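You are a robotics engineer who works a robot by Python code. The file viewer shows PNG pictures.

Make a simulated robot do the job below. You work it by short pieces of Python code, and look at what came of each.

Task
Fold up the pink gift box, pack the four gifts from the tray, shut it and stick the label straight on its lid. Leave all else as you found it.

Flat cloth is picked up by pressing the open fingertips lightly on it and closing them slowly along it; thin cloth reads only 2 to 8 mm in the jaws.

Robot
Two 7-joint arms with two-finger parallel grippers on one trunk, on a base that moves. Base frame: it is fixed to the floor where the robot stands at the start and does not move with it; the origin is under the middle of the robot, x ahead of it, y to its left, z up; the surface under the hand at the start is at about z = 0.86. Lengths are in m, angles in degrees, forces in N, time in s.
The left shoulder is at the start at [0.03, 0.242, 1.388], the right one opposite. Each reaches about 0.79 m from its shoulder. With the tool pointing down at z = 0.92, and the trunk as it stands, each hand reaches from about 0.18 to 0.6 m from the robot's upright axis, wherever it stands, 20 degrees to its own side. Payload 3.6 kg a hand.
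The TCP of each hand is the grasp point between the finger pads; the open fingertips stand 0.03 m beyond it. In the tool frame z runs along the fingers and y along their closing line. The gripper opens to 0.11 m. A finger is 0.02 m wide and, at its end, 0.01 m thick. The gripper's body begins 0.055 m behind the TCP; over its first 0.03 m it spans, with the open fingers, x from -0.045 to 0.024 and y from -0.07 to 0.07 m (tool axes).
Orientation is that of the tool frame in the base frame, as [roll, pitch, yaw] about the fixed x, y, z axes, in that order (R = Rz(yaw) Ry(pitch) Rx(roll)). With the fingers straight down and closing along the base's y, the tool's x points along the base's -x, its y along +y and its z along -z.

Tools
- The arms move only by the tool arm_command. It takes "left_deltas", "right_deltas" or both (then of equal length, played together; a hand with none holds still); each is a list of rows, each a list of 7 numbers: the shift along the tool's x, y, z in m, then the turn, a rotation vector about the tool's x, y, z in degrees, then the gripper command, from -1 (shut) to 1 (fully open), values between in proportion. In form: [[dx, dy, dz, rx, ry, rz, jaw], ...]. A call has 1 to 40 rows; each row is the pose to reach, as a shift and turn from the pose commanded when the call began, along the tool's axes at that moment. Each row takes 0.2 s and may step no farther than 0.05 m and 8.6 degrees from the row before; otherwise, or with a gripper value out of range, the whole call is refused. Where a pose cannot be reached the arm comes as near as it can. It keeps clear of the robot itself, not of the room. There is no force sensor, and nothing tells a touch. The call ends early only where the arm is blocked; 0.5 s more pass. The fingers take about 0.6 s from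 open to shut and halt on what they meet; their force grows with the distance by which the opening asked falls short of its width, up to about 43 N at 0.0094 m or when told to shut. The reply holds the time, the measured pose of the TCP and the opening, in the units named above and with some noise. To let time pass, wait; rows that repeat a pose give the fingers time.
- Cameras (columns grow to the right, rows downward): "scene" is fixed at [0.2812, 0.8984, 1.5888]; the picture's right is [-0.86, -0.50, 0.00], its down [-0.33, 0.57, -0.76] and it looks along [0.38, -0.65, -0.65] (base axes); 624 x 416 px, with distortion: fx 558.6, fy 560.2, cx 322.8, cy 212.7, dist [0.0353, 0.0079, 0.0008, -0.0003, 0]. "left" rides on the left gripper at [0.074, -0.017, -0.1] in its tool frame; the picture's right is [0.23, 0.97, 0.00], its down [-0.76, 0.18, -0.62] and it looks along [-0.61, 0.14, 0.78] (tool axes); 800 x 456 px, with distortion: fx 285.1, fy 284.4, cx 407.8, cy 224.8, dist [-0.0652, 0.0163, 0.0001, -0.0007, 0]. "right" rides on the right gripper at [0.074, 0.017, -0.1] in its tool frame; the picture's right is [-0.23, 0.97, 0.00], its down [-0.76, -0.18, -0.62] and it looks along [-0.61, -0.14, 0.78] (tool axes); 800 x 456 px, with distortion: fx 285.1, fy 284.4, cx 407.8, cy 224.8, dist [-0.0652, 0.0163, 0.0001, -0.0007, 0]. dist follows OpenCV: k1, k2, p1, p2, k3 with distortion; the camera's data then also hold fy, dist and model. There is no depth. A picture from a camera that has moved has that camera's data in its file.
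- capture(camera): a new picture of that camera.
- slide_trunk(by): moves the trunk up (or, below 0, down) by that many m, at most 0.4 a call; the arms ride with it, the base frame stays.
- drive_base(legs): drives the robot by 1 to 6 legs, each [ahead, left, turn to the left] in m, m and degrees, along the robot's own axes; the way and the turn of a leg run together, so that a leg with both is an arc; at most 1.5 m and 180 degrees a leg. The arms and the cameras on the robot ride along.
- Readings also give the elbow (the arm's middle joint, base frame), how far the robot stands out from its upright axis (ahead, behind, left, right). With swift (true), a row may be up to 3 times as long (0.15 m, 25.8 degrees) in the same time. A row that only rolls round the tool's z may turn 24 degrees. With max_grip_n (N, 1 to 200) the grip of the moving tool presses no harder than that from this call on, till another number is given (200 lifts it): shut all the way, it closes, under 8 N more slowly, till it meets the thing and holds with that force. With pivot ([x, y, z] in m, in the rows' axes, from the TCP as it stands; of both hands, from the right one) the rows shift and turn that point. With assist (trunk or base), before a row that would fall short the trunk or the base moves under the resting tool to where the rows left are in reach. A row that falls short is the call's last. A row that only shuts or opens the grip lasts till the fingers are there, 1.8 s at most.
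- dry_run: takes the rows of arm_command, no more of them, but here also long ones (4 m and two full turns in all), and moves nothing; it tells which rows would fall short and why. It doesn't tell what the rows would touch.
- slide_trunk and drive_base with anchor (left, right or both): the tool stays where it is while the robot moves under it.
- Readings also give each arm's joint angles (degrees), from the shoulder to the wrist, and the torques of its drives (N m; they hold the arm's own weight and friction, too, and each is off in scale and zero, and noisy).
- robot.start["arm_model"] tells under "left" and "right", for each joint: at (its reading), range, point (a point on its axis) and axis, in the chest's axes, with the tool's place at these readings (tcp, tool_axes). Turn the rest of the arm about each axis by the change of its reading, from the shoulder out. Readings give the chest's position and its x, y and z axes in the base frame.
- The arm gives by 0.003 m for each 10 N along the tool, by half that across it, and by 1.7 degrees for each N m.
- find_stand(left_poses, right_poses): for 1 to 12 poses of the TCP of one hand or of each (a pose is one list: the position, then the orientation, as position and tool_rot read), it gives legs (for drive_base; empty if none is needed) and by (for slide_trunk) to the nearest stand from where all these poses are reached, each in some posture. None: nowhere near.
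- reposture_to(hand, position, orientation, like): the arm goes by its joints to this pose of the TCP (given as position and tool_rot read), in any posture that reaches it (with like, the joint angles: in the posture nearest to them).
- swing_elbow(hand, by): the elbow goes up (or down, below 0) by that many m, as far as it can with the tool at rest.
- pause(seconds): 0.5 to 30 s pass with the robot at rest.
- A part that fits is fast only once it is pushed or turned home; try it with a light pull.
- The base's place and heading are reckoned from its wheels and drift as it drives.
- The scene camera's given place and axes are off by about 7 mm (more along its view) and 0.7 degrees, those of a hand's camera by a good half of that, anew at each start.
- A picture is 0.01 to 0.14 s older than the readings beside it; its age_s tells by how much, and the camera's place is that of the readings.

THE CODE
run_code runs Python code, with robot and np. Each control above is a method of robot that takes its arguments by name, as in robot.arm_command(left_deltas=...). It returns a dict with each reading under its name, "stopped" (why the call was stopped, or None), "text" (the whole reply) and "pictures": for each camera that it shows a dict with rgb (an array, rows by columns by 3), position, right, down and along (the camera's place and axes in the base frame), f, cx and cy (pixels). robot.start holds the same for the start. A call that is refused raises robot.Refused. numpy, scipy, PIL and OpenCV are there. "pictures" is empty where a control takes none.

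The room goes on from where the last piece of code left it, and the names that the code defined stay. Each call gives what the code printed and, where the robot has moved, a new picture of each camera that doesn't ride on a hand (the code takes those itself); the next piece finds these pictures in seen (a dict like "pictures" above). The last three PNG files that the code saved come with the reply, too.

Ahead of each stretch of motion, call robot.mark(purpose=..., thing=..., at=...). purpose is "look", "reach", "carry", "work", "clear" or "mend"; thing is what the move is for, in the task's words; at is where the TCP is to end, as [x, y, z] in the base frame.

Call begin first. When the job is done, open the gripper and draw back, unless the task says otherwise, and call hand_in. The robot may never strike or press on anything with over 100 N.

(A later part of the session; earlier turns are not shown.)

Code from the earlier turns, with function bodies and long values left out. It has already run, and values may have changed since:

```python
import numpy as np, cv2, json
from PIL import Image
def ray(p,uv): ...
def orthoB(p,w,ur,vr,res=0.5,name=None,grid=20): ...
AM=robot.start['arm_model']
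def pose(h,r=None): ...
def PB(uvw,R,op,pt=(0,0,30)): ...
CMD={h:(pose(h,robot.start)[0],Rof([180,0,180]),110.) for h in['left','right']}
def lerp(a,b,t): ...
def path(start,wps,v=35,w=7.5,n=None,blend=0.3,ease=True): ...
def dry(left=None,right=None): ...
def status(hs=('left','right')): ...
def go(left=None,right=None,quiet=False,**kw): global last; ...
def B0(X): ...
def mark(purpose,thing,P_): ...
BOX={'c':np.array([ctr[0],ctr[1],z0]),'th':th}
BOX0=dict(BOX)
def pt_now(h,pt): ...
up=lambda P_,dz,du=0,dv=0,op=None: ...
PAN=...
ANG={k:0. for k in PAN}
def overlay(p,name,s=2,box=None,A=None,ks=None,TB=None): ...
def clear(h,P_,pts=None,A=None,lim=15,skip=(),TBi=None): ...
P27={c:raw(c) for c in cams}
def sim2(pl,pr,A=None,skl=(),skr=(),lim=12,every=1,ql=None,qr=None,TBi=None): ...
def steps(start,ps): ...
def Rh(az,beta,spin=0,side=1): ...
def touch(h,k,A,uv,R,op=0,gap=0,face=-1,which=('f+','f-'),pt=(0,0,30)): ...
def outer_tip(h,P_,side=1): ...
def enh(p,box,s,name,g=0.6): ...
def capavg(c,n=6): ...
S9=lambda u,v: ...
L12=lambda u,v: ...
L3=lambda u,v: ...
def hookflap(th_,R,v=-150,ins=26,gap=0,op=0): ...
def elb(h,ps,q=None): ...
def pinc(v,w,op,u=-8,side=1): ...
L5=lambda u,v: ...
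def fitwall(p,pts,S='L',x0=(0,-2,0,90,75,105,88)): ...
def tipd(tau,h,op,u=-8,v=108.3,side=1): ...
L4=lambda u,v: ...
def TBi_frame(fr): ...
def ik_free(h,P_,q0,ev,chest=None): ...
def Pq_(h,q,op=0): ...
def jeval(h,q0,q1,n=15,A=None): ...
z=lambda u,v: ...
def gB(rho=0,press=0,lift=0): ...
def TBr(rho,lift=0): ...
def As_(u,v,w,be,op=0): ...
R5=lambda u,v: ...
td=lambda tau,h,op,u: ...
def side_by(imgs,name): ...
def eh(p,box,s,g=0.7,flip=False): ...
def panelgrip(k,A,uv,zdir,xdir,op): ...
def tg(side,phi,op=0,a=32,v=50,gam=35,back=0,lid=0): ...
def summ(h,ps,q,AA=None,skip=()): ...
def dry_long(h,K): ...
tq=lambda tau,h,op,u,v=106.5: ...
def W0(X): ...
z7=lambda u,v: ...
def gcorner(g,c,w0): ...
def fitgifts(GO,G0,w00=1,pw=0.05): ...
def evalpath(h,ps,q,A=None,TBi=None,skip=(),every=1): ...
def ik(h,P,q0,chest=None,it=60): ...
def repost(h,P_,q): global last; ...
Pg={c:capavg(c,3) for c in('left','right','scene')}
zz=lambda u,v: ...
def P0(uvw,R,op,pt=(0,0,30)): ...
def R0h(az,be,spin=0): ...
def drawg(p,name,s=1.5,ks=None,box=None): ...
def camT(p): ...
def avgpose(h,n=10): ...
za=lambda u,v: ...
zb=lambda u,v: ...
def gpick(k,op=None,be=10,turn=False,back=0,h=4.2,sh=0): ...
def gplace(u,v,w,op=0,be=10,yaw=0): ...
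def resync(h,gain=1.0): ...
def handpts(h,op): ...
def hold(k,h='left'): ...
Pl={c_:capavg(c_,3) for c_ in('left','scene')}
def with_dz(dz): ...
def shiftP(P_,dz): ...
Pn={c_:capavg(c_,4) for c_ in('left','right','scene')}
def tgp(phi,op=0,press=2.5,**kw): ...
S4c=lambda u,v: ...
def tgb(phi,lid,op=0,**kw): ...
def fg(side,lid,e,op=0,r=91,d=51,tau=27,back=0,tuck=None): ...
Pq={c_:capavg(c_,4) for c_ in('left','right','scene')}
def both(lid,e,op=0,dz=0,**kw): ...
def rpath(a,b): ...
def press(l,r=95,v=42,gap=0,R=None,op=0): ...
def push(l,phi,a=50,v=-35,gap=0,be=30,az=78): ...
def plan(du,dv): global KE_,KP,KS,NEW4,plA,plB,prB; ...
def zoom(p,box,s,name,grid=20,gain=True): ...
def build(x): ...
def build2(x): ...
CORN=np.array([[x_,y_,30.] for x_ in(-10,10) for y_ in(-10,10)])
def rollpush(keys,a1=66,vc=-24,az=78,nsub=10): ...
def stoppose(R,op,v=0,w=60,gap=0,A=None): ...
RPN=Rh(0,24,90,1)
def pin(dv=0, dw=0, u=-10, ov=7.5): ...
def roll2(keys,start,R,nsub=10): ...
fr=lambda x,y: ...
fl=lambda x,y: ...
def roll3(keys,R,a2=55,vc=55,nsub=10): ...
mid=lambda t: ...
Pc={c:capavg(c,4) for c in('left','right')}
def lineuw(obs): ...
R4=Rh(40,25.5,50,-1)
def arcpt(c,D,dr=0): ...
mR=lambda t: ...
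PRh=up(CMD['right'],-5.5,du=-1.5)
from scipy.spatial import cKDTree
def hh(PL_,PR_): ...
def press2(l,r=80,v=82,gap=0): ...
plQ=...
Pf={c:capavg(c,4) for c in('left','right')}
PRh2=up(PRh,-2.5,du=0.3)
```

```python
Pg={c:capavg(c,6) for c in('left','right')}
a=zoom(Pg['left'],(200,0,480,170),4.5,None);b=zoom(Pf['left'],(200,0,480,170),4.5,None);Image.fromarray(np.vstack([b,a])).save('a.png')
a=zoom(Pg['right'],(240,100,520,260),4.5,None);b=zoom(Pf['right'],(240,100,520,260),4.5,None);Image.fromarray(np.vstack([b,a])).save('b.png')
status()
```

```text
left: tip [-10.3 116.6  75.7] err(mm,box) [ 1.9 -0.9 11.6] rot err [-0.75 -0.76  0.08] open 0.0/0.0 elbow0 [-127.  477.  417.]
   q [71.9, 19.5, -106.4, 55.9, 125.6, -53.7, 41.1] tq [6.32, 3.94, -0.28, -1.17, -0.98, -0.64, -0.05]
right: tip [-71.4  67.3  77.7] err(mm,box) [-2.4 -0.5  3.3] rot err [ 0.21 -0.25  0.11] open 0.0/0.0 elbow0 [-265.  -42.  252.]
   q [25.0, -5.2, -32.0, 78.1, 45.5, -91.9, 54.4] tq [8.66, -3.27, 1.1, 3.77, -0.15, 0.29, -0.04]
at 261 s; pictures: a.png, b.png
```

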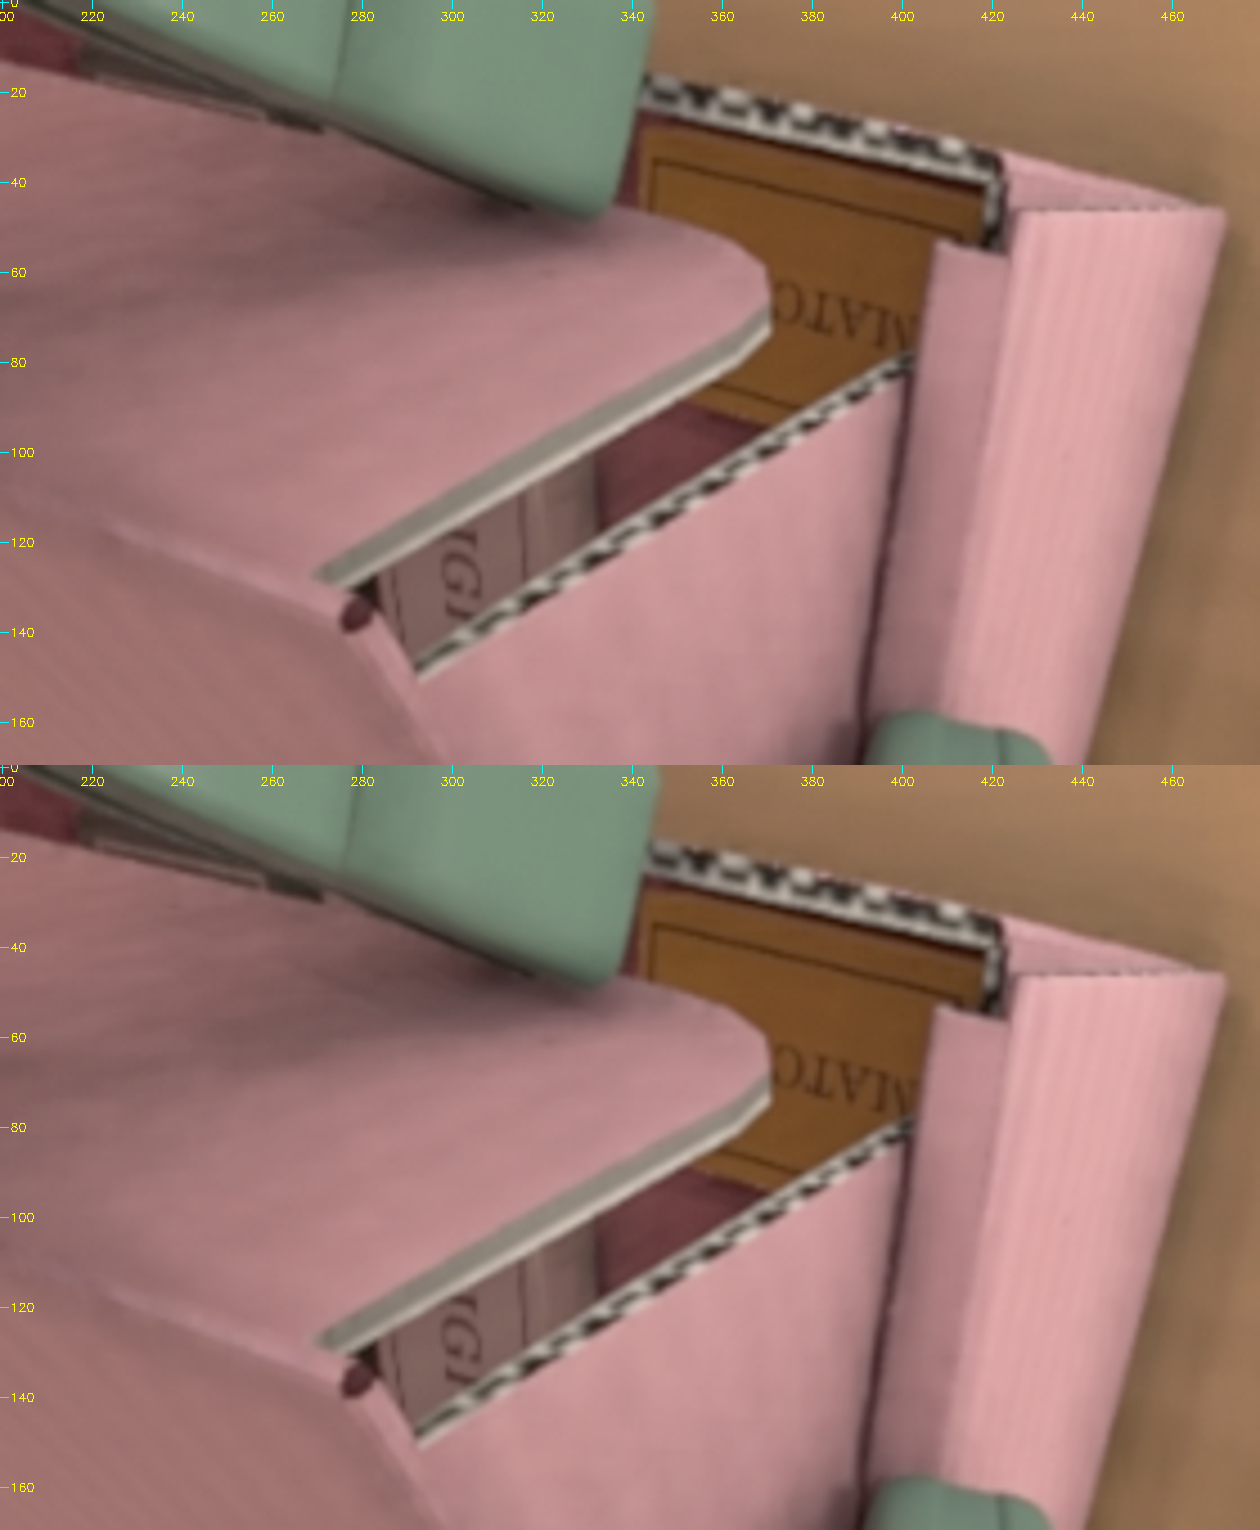

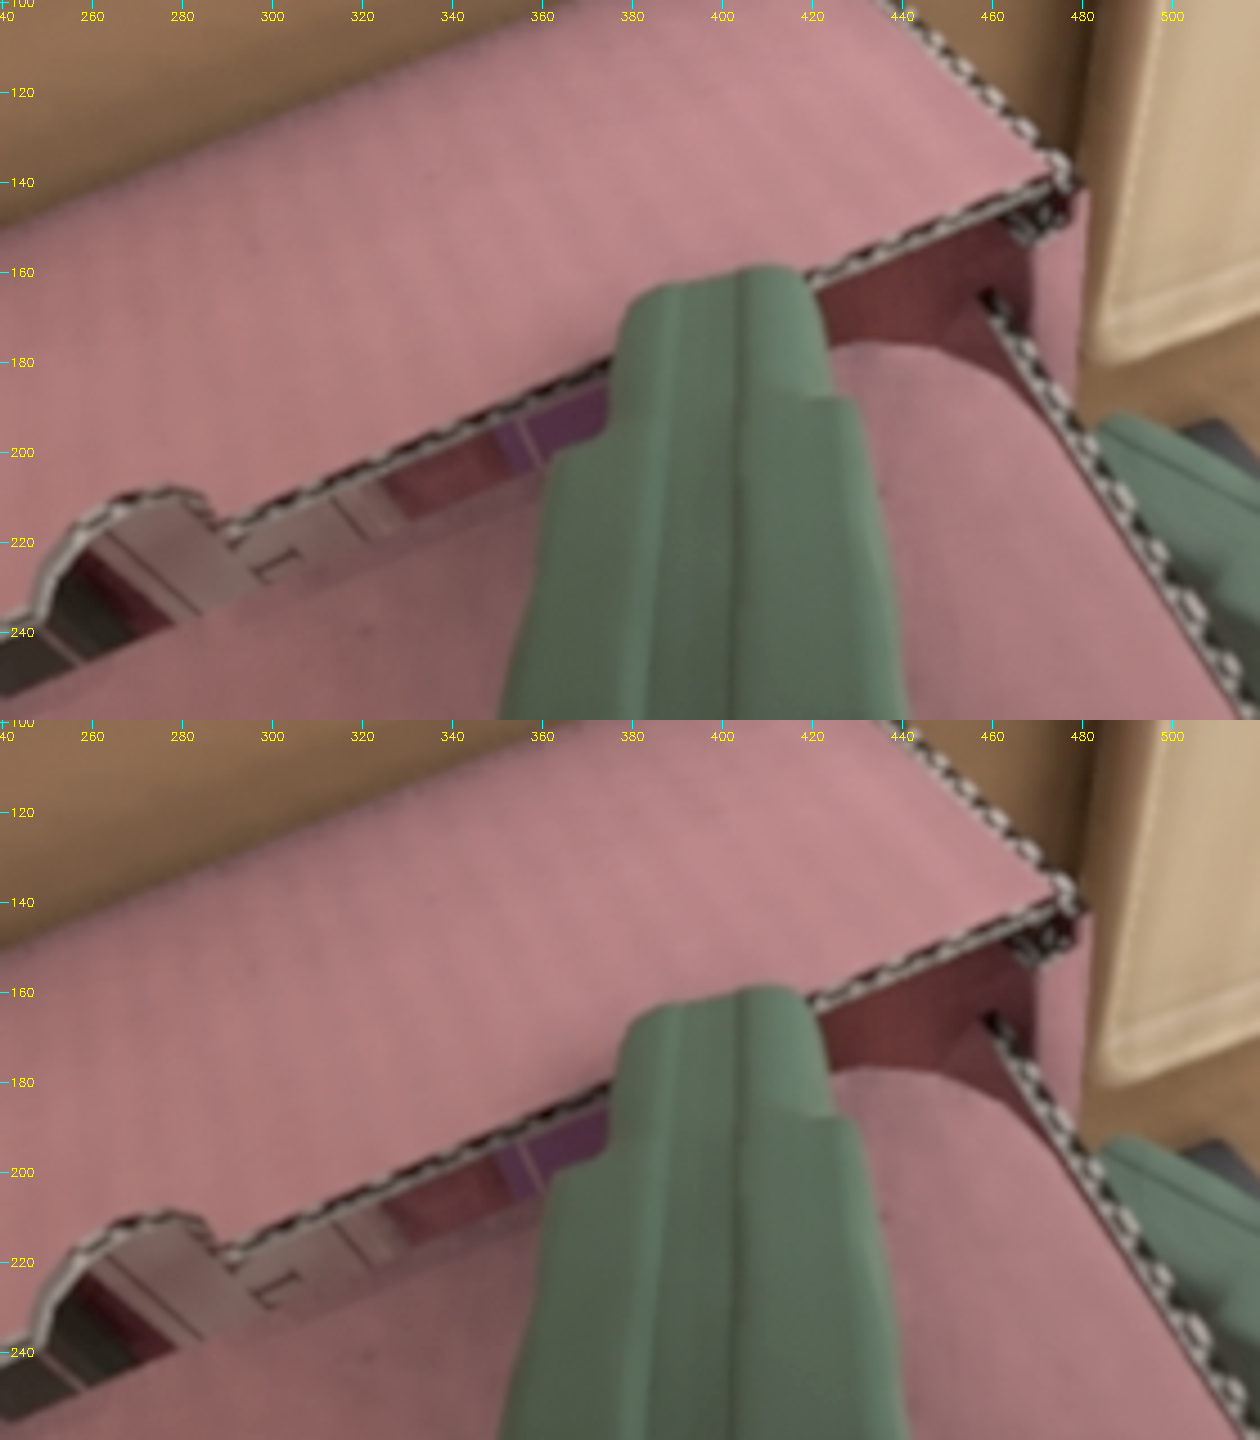

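```python
mark('work','lid of the gift box',plQ[-1])
go(left=plQ)
status(['right'])
ANG.update(lid=67,tuck=106)
Pg={c:capavg(c,4) for c in('left','right','scene')}
overlay(Pg['left'],'a.png',s=1.6);zoom(Pg['right'],(60,0,540,380),3,'b.png');overlay(Pg['scene'],'c.png',s=4,box=(360,70,624,270))
```

```text
left: tip [  0.8  80.4 116.2] err(mm,box) [ 0.4 -1.7  0.8] rot err [ 0.08 -0.31 -0.11] open 0.0/0.0 elbow0 [-115.  458.  439.]
   q [77.1, 15.5, -107.2, 55.9, 127.4, -58.0, 47.8] tq [14.32, 2.34, 5.06, -0.26, 0.36, -0.22, -0.14]
right: tip [-69.3  67.4  78.9] err(mm,box) [-0.2 -0.4  4.5] rot err [ 0.21 -0.15  0.11] open 0.0/0.0 elbow0 [-261.  -39.  252.]
   q [25.0, -5.2, -31.9, 78.2, 45.6, -91.9, 54.4] tq [7.73, -2.89, 0.86, 3.1, -0.29, -0.02, -0.09]
at 263 s; pictures: scene, a.png, b.png, c.png
```

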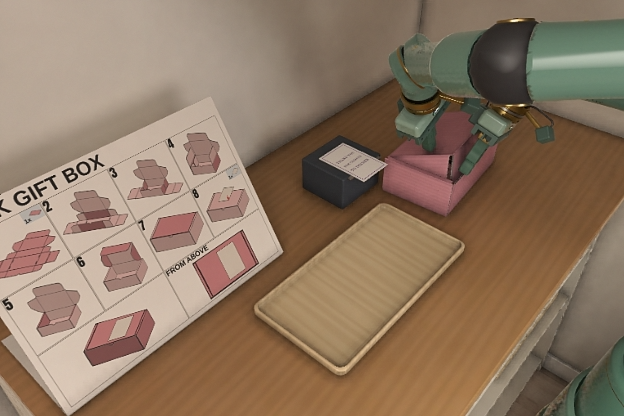

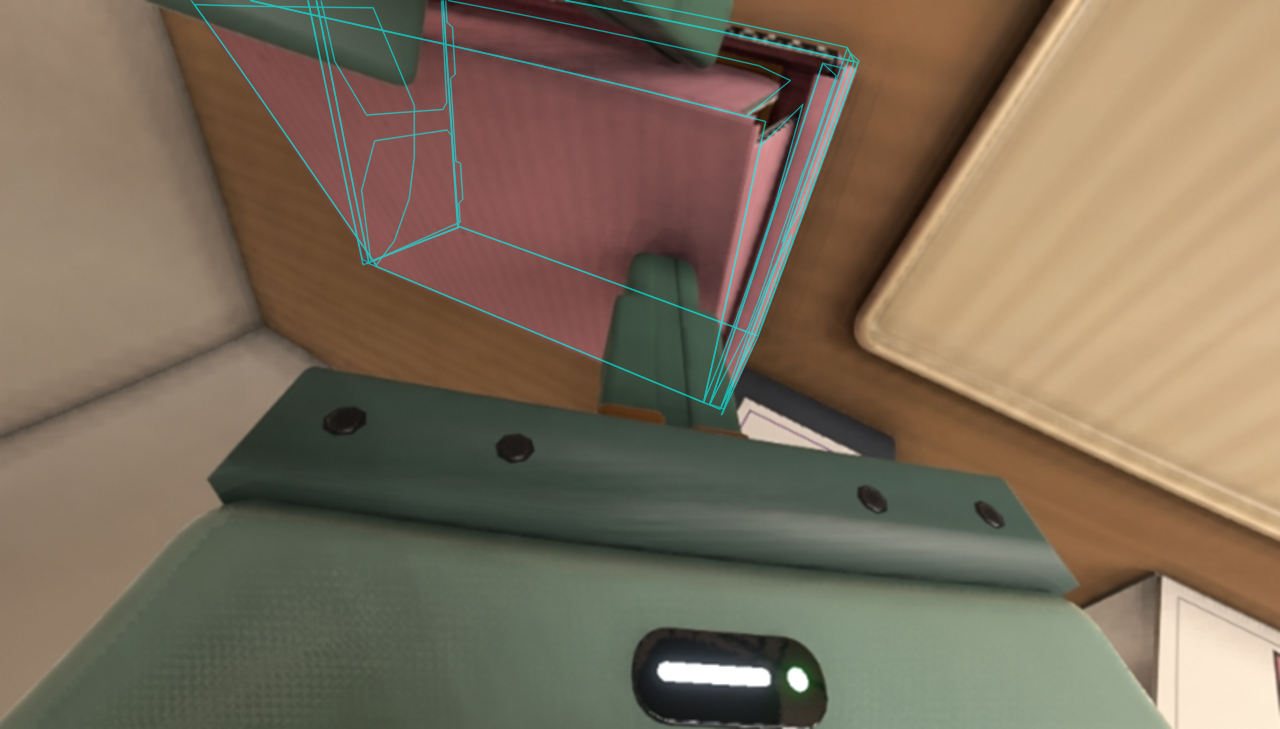

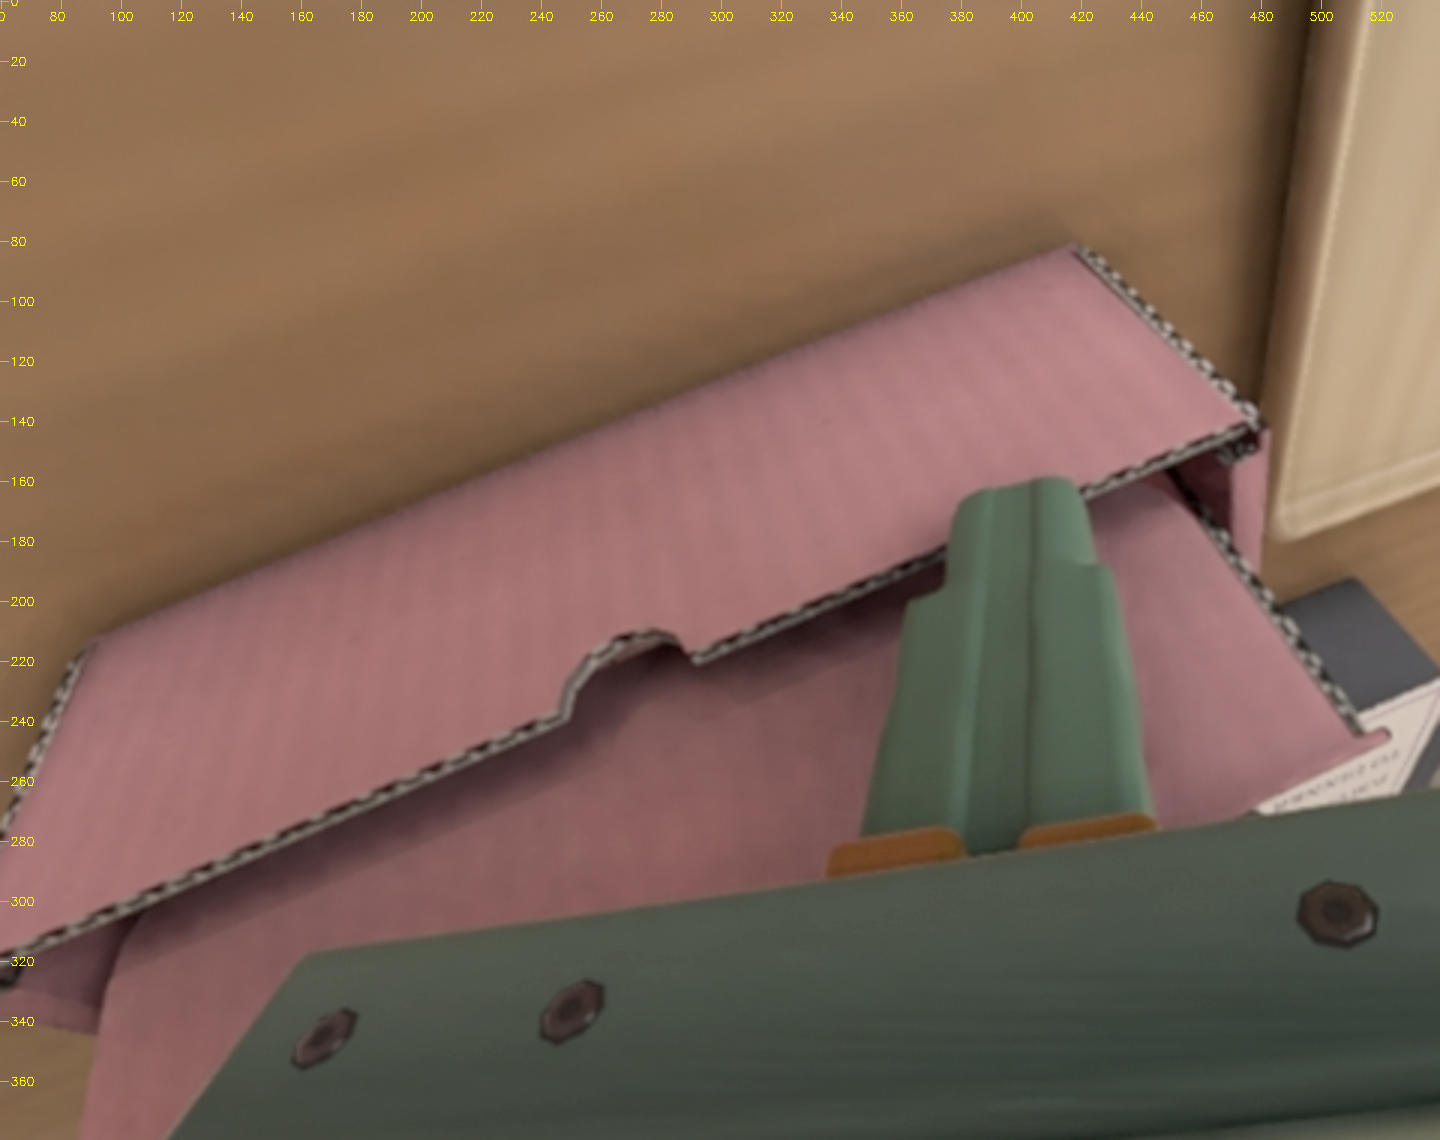

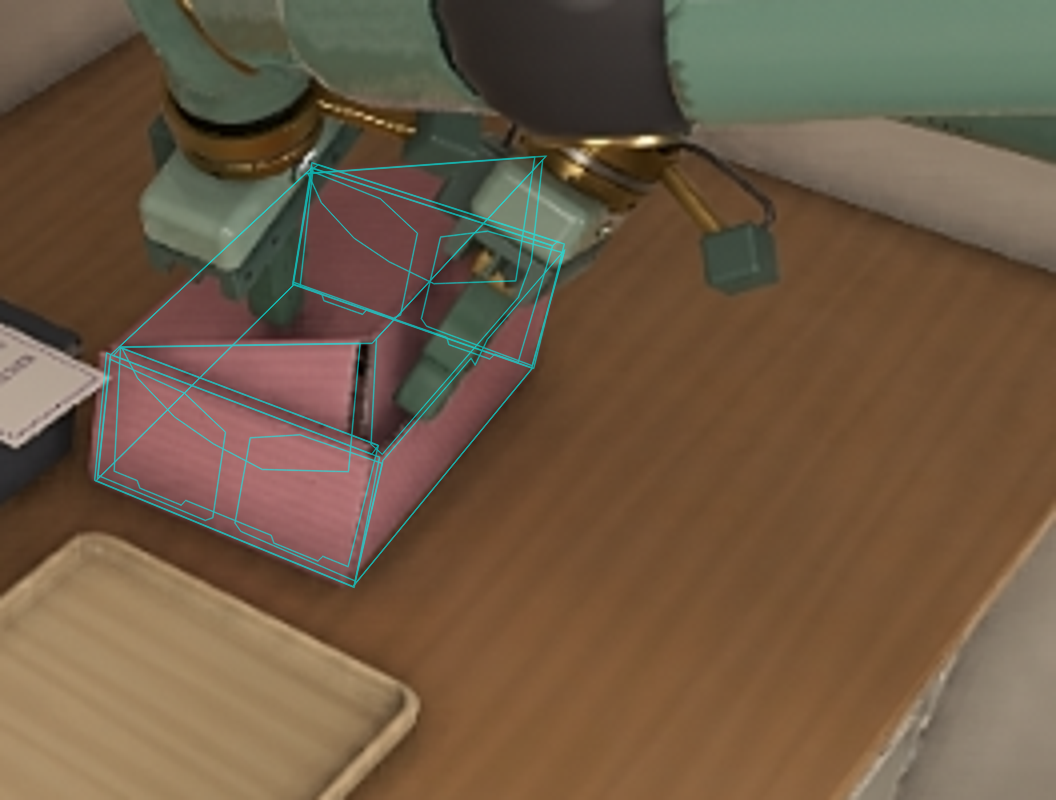

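```python
Sx=capavg('scene',16)
zoom(Sx,(160,170,290,310),8,'a.png',gain=False)
zoom(Pc['right'],(570,30,780,200),6,'b.png',gain=False)
zoom(Sx,(60,290,180,380),9,'c.png',gain=False)
```

```text
at 263 s; pictures: a.png, b.png, c.png
```

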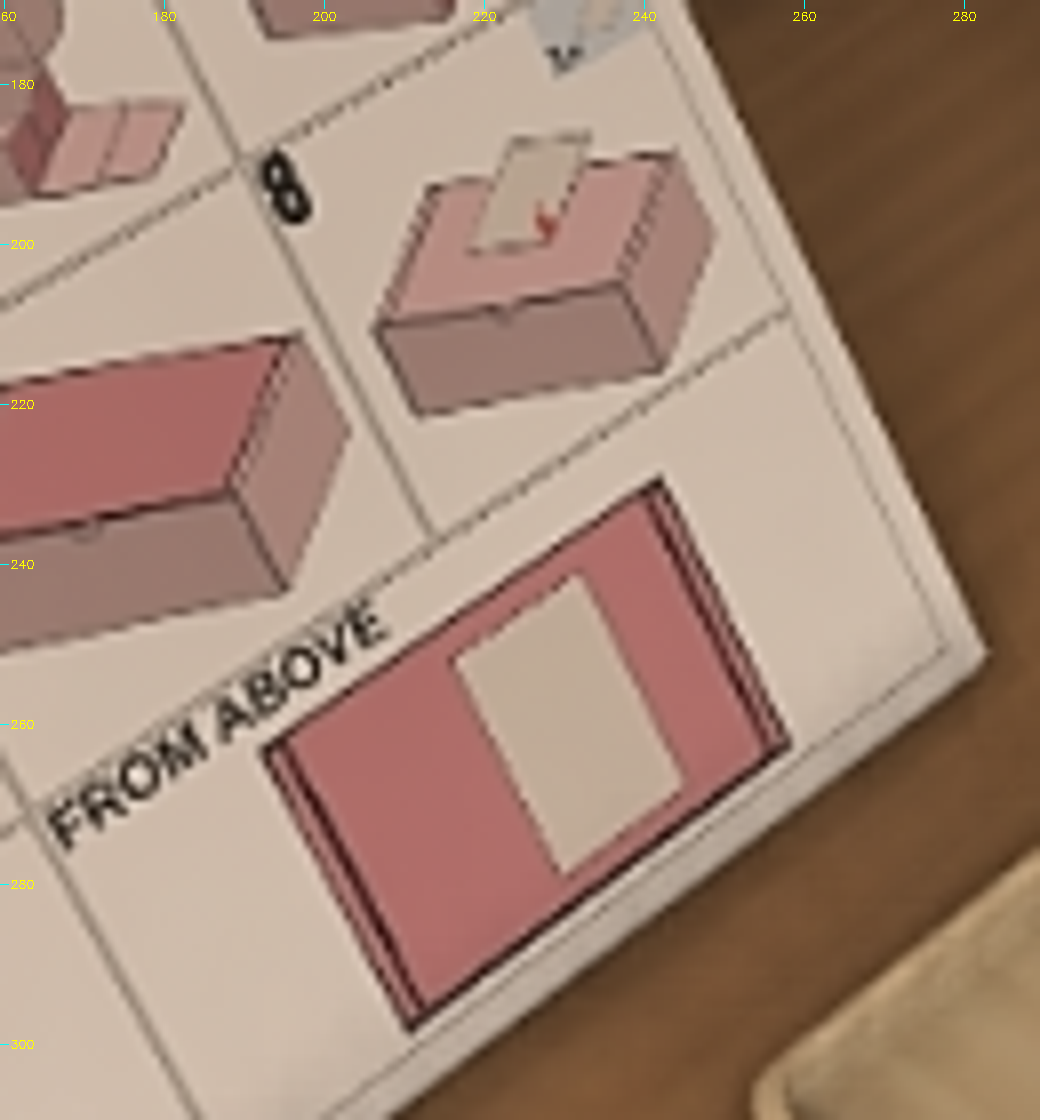

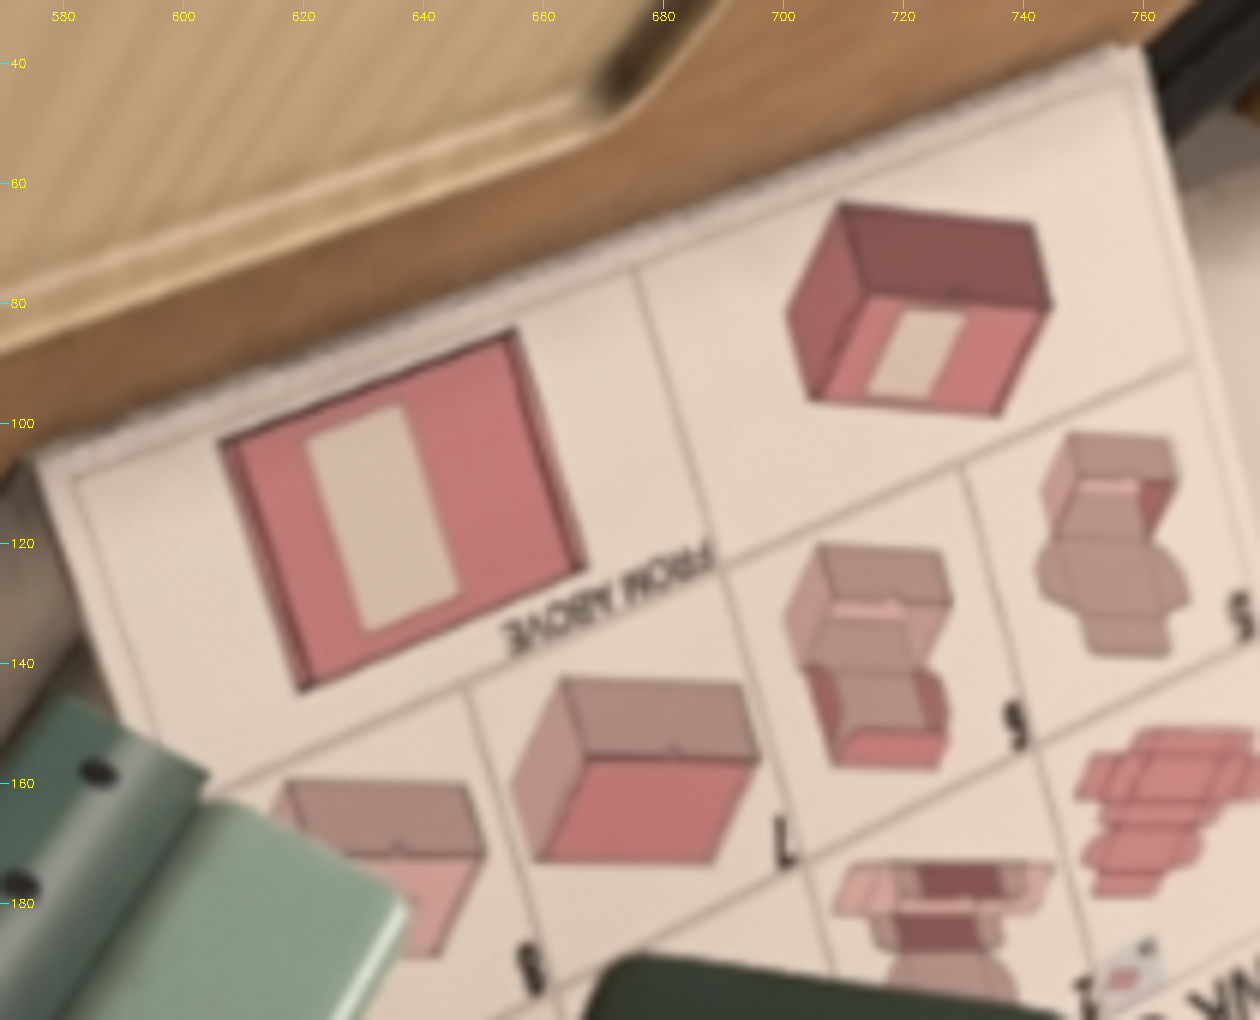

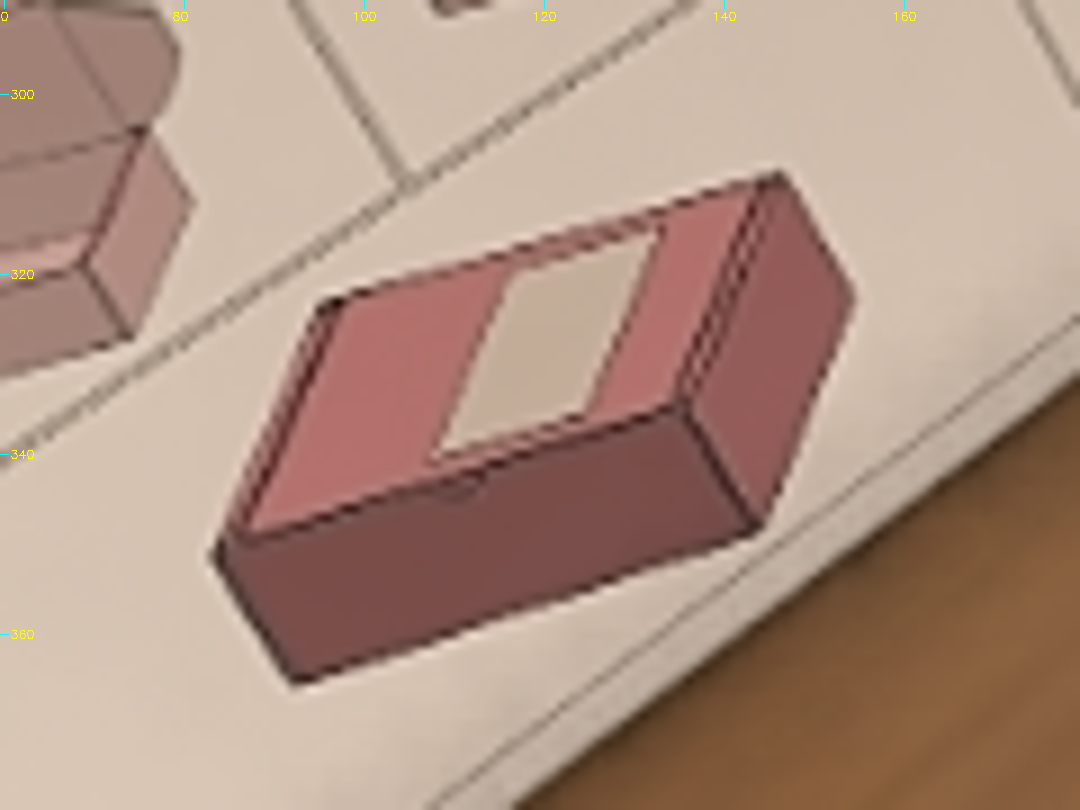

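```python
dst=np.float32([[73.5,114],[73.5,-114],[-73.5,-114],[-73.5,114]])
for src,lab in ((np.float32([[262,752],[661,479],[791,745],[410,1031]]),np.float32([[451,660],[579,572],[686,788],[564,878]])),
                (np.float32([[586,570],[300,693],[219,441],[517,327]]),np.float32([[463,594],[365,634],[304,440],[403,401]]))):
    H=cv2.getPerspectiveTransform(src,dst);L=cv2.perspectiveTransform(lab[None],H)[0];print(L.round(1).tolist(),'centre',L.mean(0).round(1))
ims=[]
for nm,p in (('Pq',Pq['left']),('Pn',Pn['left']),('Pl',Pl['left']),('P27',P27['left']),('Sx',Sx)):
    print(nm,B0(p['position']).round(0))
    keep=dict(BOX);BOX.update(BOX0)
    ims.append(orthoB(p,75,(130,320),(215,385),res=0.4,grid=20));BOX.update(keep)
Image.fromarray(np.vstack([np.hstack(ims[:3]),np.hstack(ims[3:]+[ims[0]*0])])).save('a.png')
zoom(Sx,(290,125,400,215),10,'b.png')
```

```text
[[58.900001525878906, 18.0], [58.79999923706055, -56.29999923706055], [-59.0, -56.0], [-58.70000076293945, 17.399999618530273]] centre [ -0.  -19.2]
[[57.900001525878906, 19.299999237060547], [57.0, -57.5], [-57.29999923706055, -57.900001525878906], [-57.70000076293945, 17.700000762939453]] centre [ -0.  -19.6]
Pq [ 52. 410. 293.]
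Pn [ 19. 372. 329.]
Pl [ 29. 325. 189.]
P27 [-81. 239. 259.]
Sx [-329. 1023.  707.]
at 263 s; pictures: a.png, b.png
```

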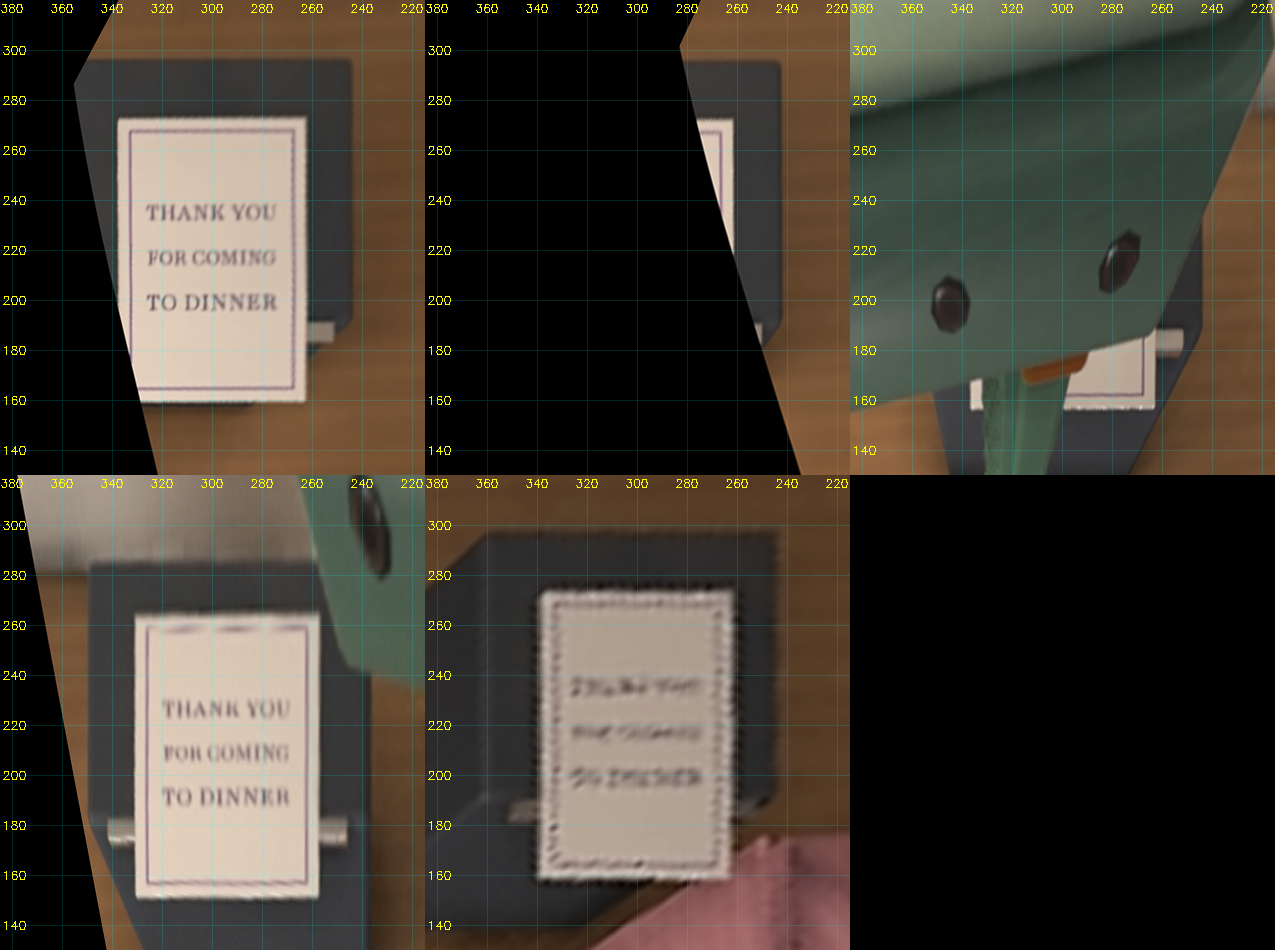

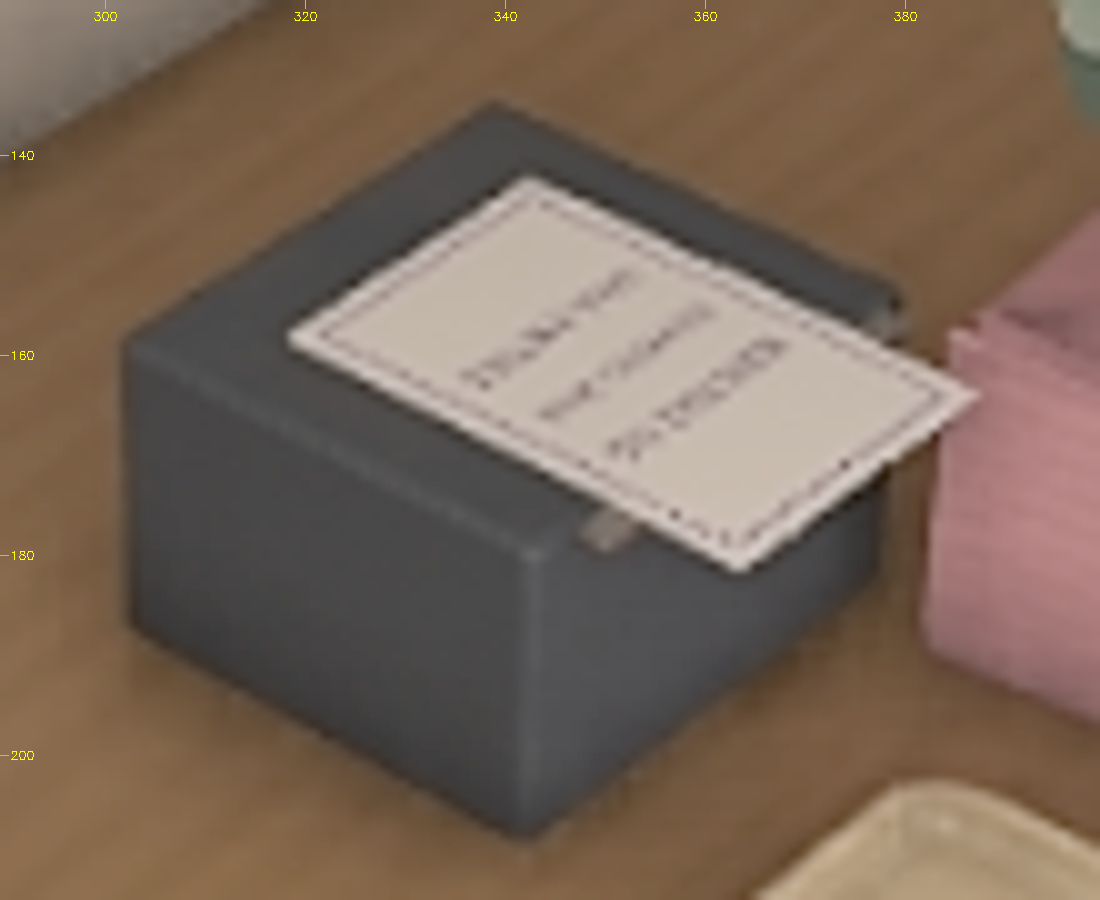

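```python
RPR=Rh(28,40,62,-1)
mR=lambda t:lerp((np.zeros(3),R4,0),(np.zeros(3),RPR,0),t)[1]
park=PB([5,-105,150],RPR,0)
prE=[up(CMD['right'],8,du=-5)]
prE+=path(prE[0],[PB([-102,45,105],mR(0.15),0),PB([-100,-30,140],mR(0.5),0),park],v=32,w=7,blend=0.45)
ls=[68,68.5,70,73,77,81,85,88,90]
plR=[press2(l) for l in ls]
print(len(prE),steps(CMD['right'],prE).round(1).tolist());print(dry(plR,prE))
ql,qr=sim2(plR,prE,A=[dict(ANG,lid=l,tuck=100) for l in ls],lim=12)
AC=dict(ANG,lid=90,tuck=88)
for uv in((40,-19),(50,10),(50,-50),(-50,10),(-50,-50)):
    P_=touch('right','lid',AC,(149.5+72-uv[0],uv[1]),RPR)[0];q,e,pts=ik('right',P_,qr);rg=np.array(AM['right']['range']);mg=np.minimum(q-rg[:,0],rg[:,1]-q)
    print(uv,f'e{e*1000:.0f} m{mg.min():.0f}j{mg.argmin()+1}',q.round(0),B0(pts[3]).round(0),clear('right',P_,pts,AC,10,[(a,b) for a in('f+','f-') for b in PAN]))
print(AM['left']['range'])
# the rail's real ends, from the hand camera's own picture
p=Pg['left'];t,R=pose('left');o=(p['position']-t)@R*1000
for px in((196,230),(131,299),(627,299),(673,366)):
    d=ray(p,np.array([px],float))[0]@R;print(px,'on z=-55',(o+d*(-55-o[2])/d[2]).round(0),'on x=24',(o+d*(24-o[0])/d[0]).round(0))
```

```text
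10 [[9.4, 0.0], [17.2, 1.0], [30.7, 2.0], [31.3, 2.1], [31.1, 2.2], [31.2, 2.2], [31.3, 2.0], [31.3, 1.9], [31.3, 1.9], [12.5, 0.8]]
every row is in reach
 0 |L [  0  82 115] e0 dq1 m36j5 el458 {'f+:lid': 0, 'f+:dL': 11, 'f-:lid': 4} |R [-74  68  82] e0 dq2 m18j2 el-39 {'f+:F': 5, 'f+:tuck': 0, 'f-:F': 2, 'f-:tuck': 0} hh14
 1 |L [  0  82 115] e0 dq0 m36j5 el458 {'f+:lid': 0, 'f+:dL': 11, 'f-:lid': 4} |R [-85  59  91] e0 dq6 m19j2 el-48 {'f+:tuck': 10, 'f-:tuck': 9} hh16
 2 |L [ -1  82 113] e0 dq0 m36j5 el458 {'f+:lid': 0, 'f+:dL': 11, 'f-:lid': 4} |R [-99  37 108] e0 dq8 m22j2 el-65 {} hh33
 3 |L [ -3  82 108] e0 dq1 m37j5 el458 {'f+:lid': 0, 'f+:dL': 11, 'f-:lid': 4} |R [-101   10  121] e0 dq6 m26j2 el-83 {} hh62
 4 |L [ -5  82 103] e0 dq1 m37j5 el457 {'f+:lid': 0, 'f+:dL': 11, 'f-:lid': 4} |R [-96 -18 133] e0 dq6 m28j2 el-101 {} hh81
 5 |L [-7 82 97] e0 dq1 m37j5 el456 {'f+:lid': 0, 'f+:dL': 11, 'f-:lid': 4} |R [-78 -42 140] e0 dq5 m30j2 el-113 {} hh100
 6 |L [-8 82 91] e0 dq1 m38j5 el454 {'f+:lid': 0, 'f+:dL': 11, 'f-:lid': 4} |R [-55 -62 144] e0 dq6 m31j2 el-119 {} hh118
 7 |L [-8 82 86] e0 dq1 m37j2 el452 {'f+:lid': 0, 'f+:iL': 12, 'f+:dL': 11, 'f-:lid': 4} |R [-30 -80 147] e0 dq7 m32j2 el-123 {} hh131
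 8 |L [-9 82 83] e0 dq1 m37j2 el451 {'f+:lid': 0, 'f+:bL': 12, 'f+:iL': 11, 'f+:dL': 11, 'f-:lid': 4} |R [ -5 -98 149] e0 dq9 m32j2 el-125 {} hh146
 9 |L [-9 82 83] e0 dq0 m37j2 el451 {'f+:lid': 0, 'f+:bL': 12, 'f+:iL': 11, 'f+:dL': 11, 'f-:lid': 4} |R [   5 -105  150] e0 dq4 m32j2 el-126 {} hh152
(40, -19) e0 m21j2 [ 43.  -2. -14.  44.  65. -77.  17.] [-183.  -63.  310.] {}
(50, 10) e0 m17j2 [ 47.  -6. -15.  36.  63. -72.  15.] [-170.  -44.  328.] {}
(50, -50) e0 m23j2 [ 46.  -0. -12.  38.  68. -77.  12.] [-170.  -74.  325.] {}
(-50, 10) e0 m23j2 [ 22.   0. -17.  78.  63. -87.  34.] [-274.  -74.  243.] {}
(-50, -50) e0 m28j2 [ 22.   5. -13.  79.  70. -90.  31.] [-274. -105.  244.] {}
[[-66.0, 170.0], [-23.0, 147.0], [-147.0, 147.0], [2.0, 144.0], [-164.0, 164.0], [-164.0, 164.0], [-172.0, 172.0]]
(196, 230) on z=-55 [ 24. -54. -55.] on x=24 [ 24. -54. -55.]
(131, 299) on z=-55 [ -7. -78. -55.] on x=24 [ 24. -54. -73.]
(627, 299) on z=-55 [ 24.  55. -55.] on x=24 [ 24.  55. -55.]
(673, 366) on z=-55 [ -8. 105. -55.] on x=24 [ 24.  55. -74.]
at 263 s; pictures: scene
```

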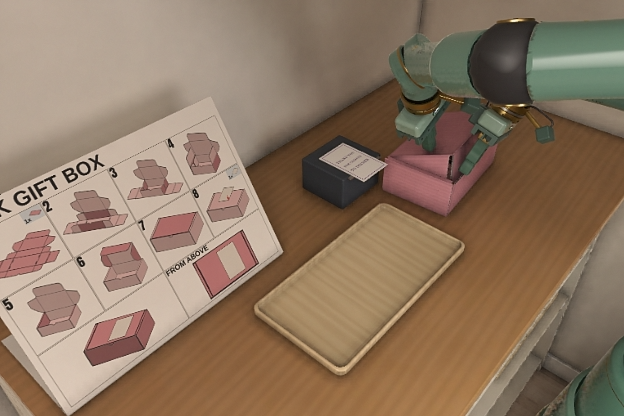

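```python
mark('work','lid of the gift box',plR[-1])
go(left=plR,right=prE)
ANG.update(lid=89,tuck=88)
Ph2={c:capavg(c,4) for c in('left','right','scene')}
overlay(Ph2['left'],'a.png',s=1.6);overlay(Ph2['right'],'b.png',s=1.6);zoom(Ph2['scene'],(340,100,540,240),6,'c.png')
```

```text
left: tip [-9.6 81.5 84.6] err(mm,box) [-0.8 -0.6  1.6] rot err [ 0.2  -0.01 -0.01] open 0.0/0.0 elbow0 [-120.  450.  421.]
   q [74.2, 14.1, -108.9, 53.5, 127.3, -54.8, 44.9] tq [14.77, 0.77, 5.42, -0.78, 0.18, 0.18, -0.12]
right: tip [   6.2 -104.8  150.3] err(mm,box) [1.2 0.2 0.3] rot err [-0.12  0.08  0.09] open 0.0/0.0 elbow0 [-214. -133.  284.]
   q [35.5, 10.4, -11.9, 70.7, 79.6, -97.9, 33.2] tq [13.3, 1.19, 2.35, 5.51, 0.59, 0.29, -0.03]
at 266 s; pictures: scene, a.png, b.png, c.png
```

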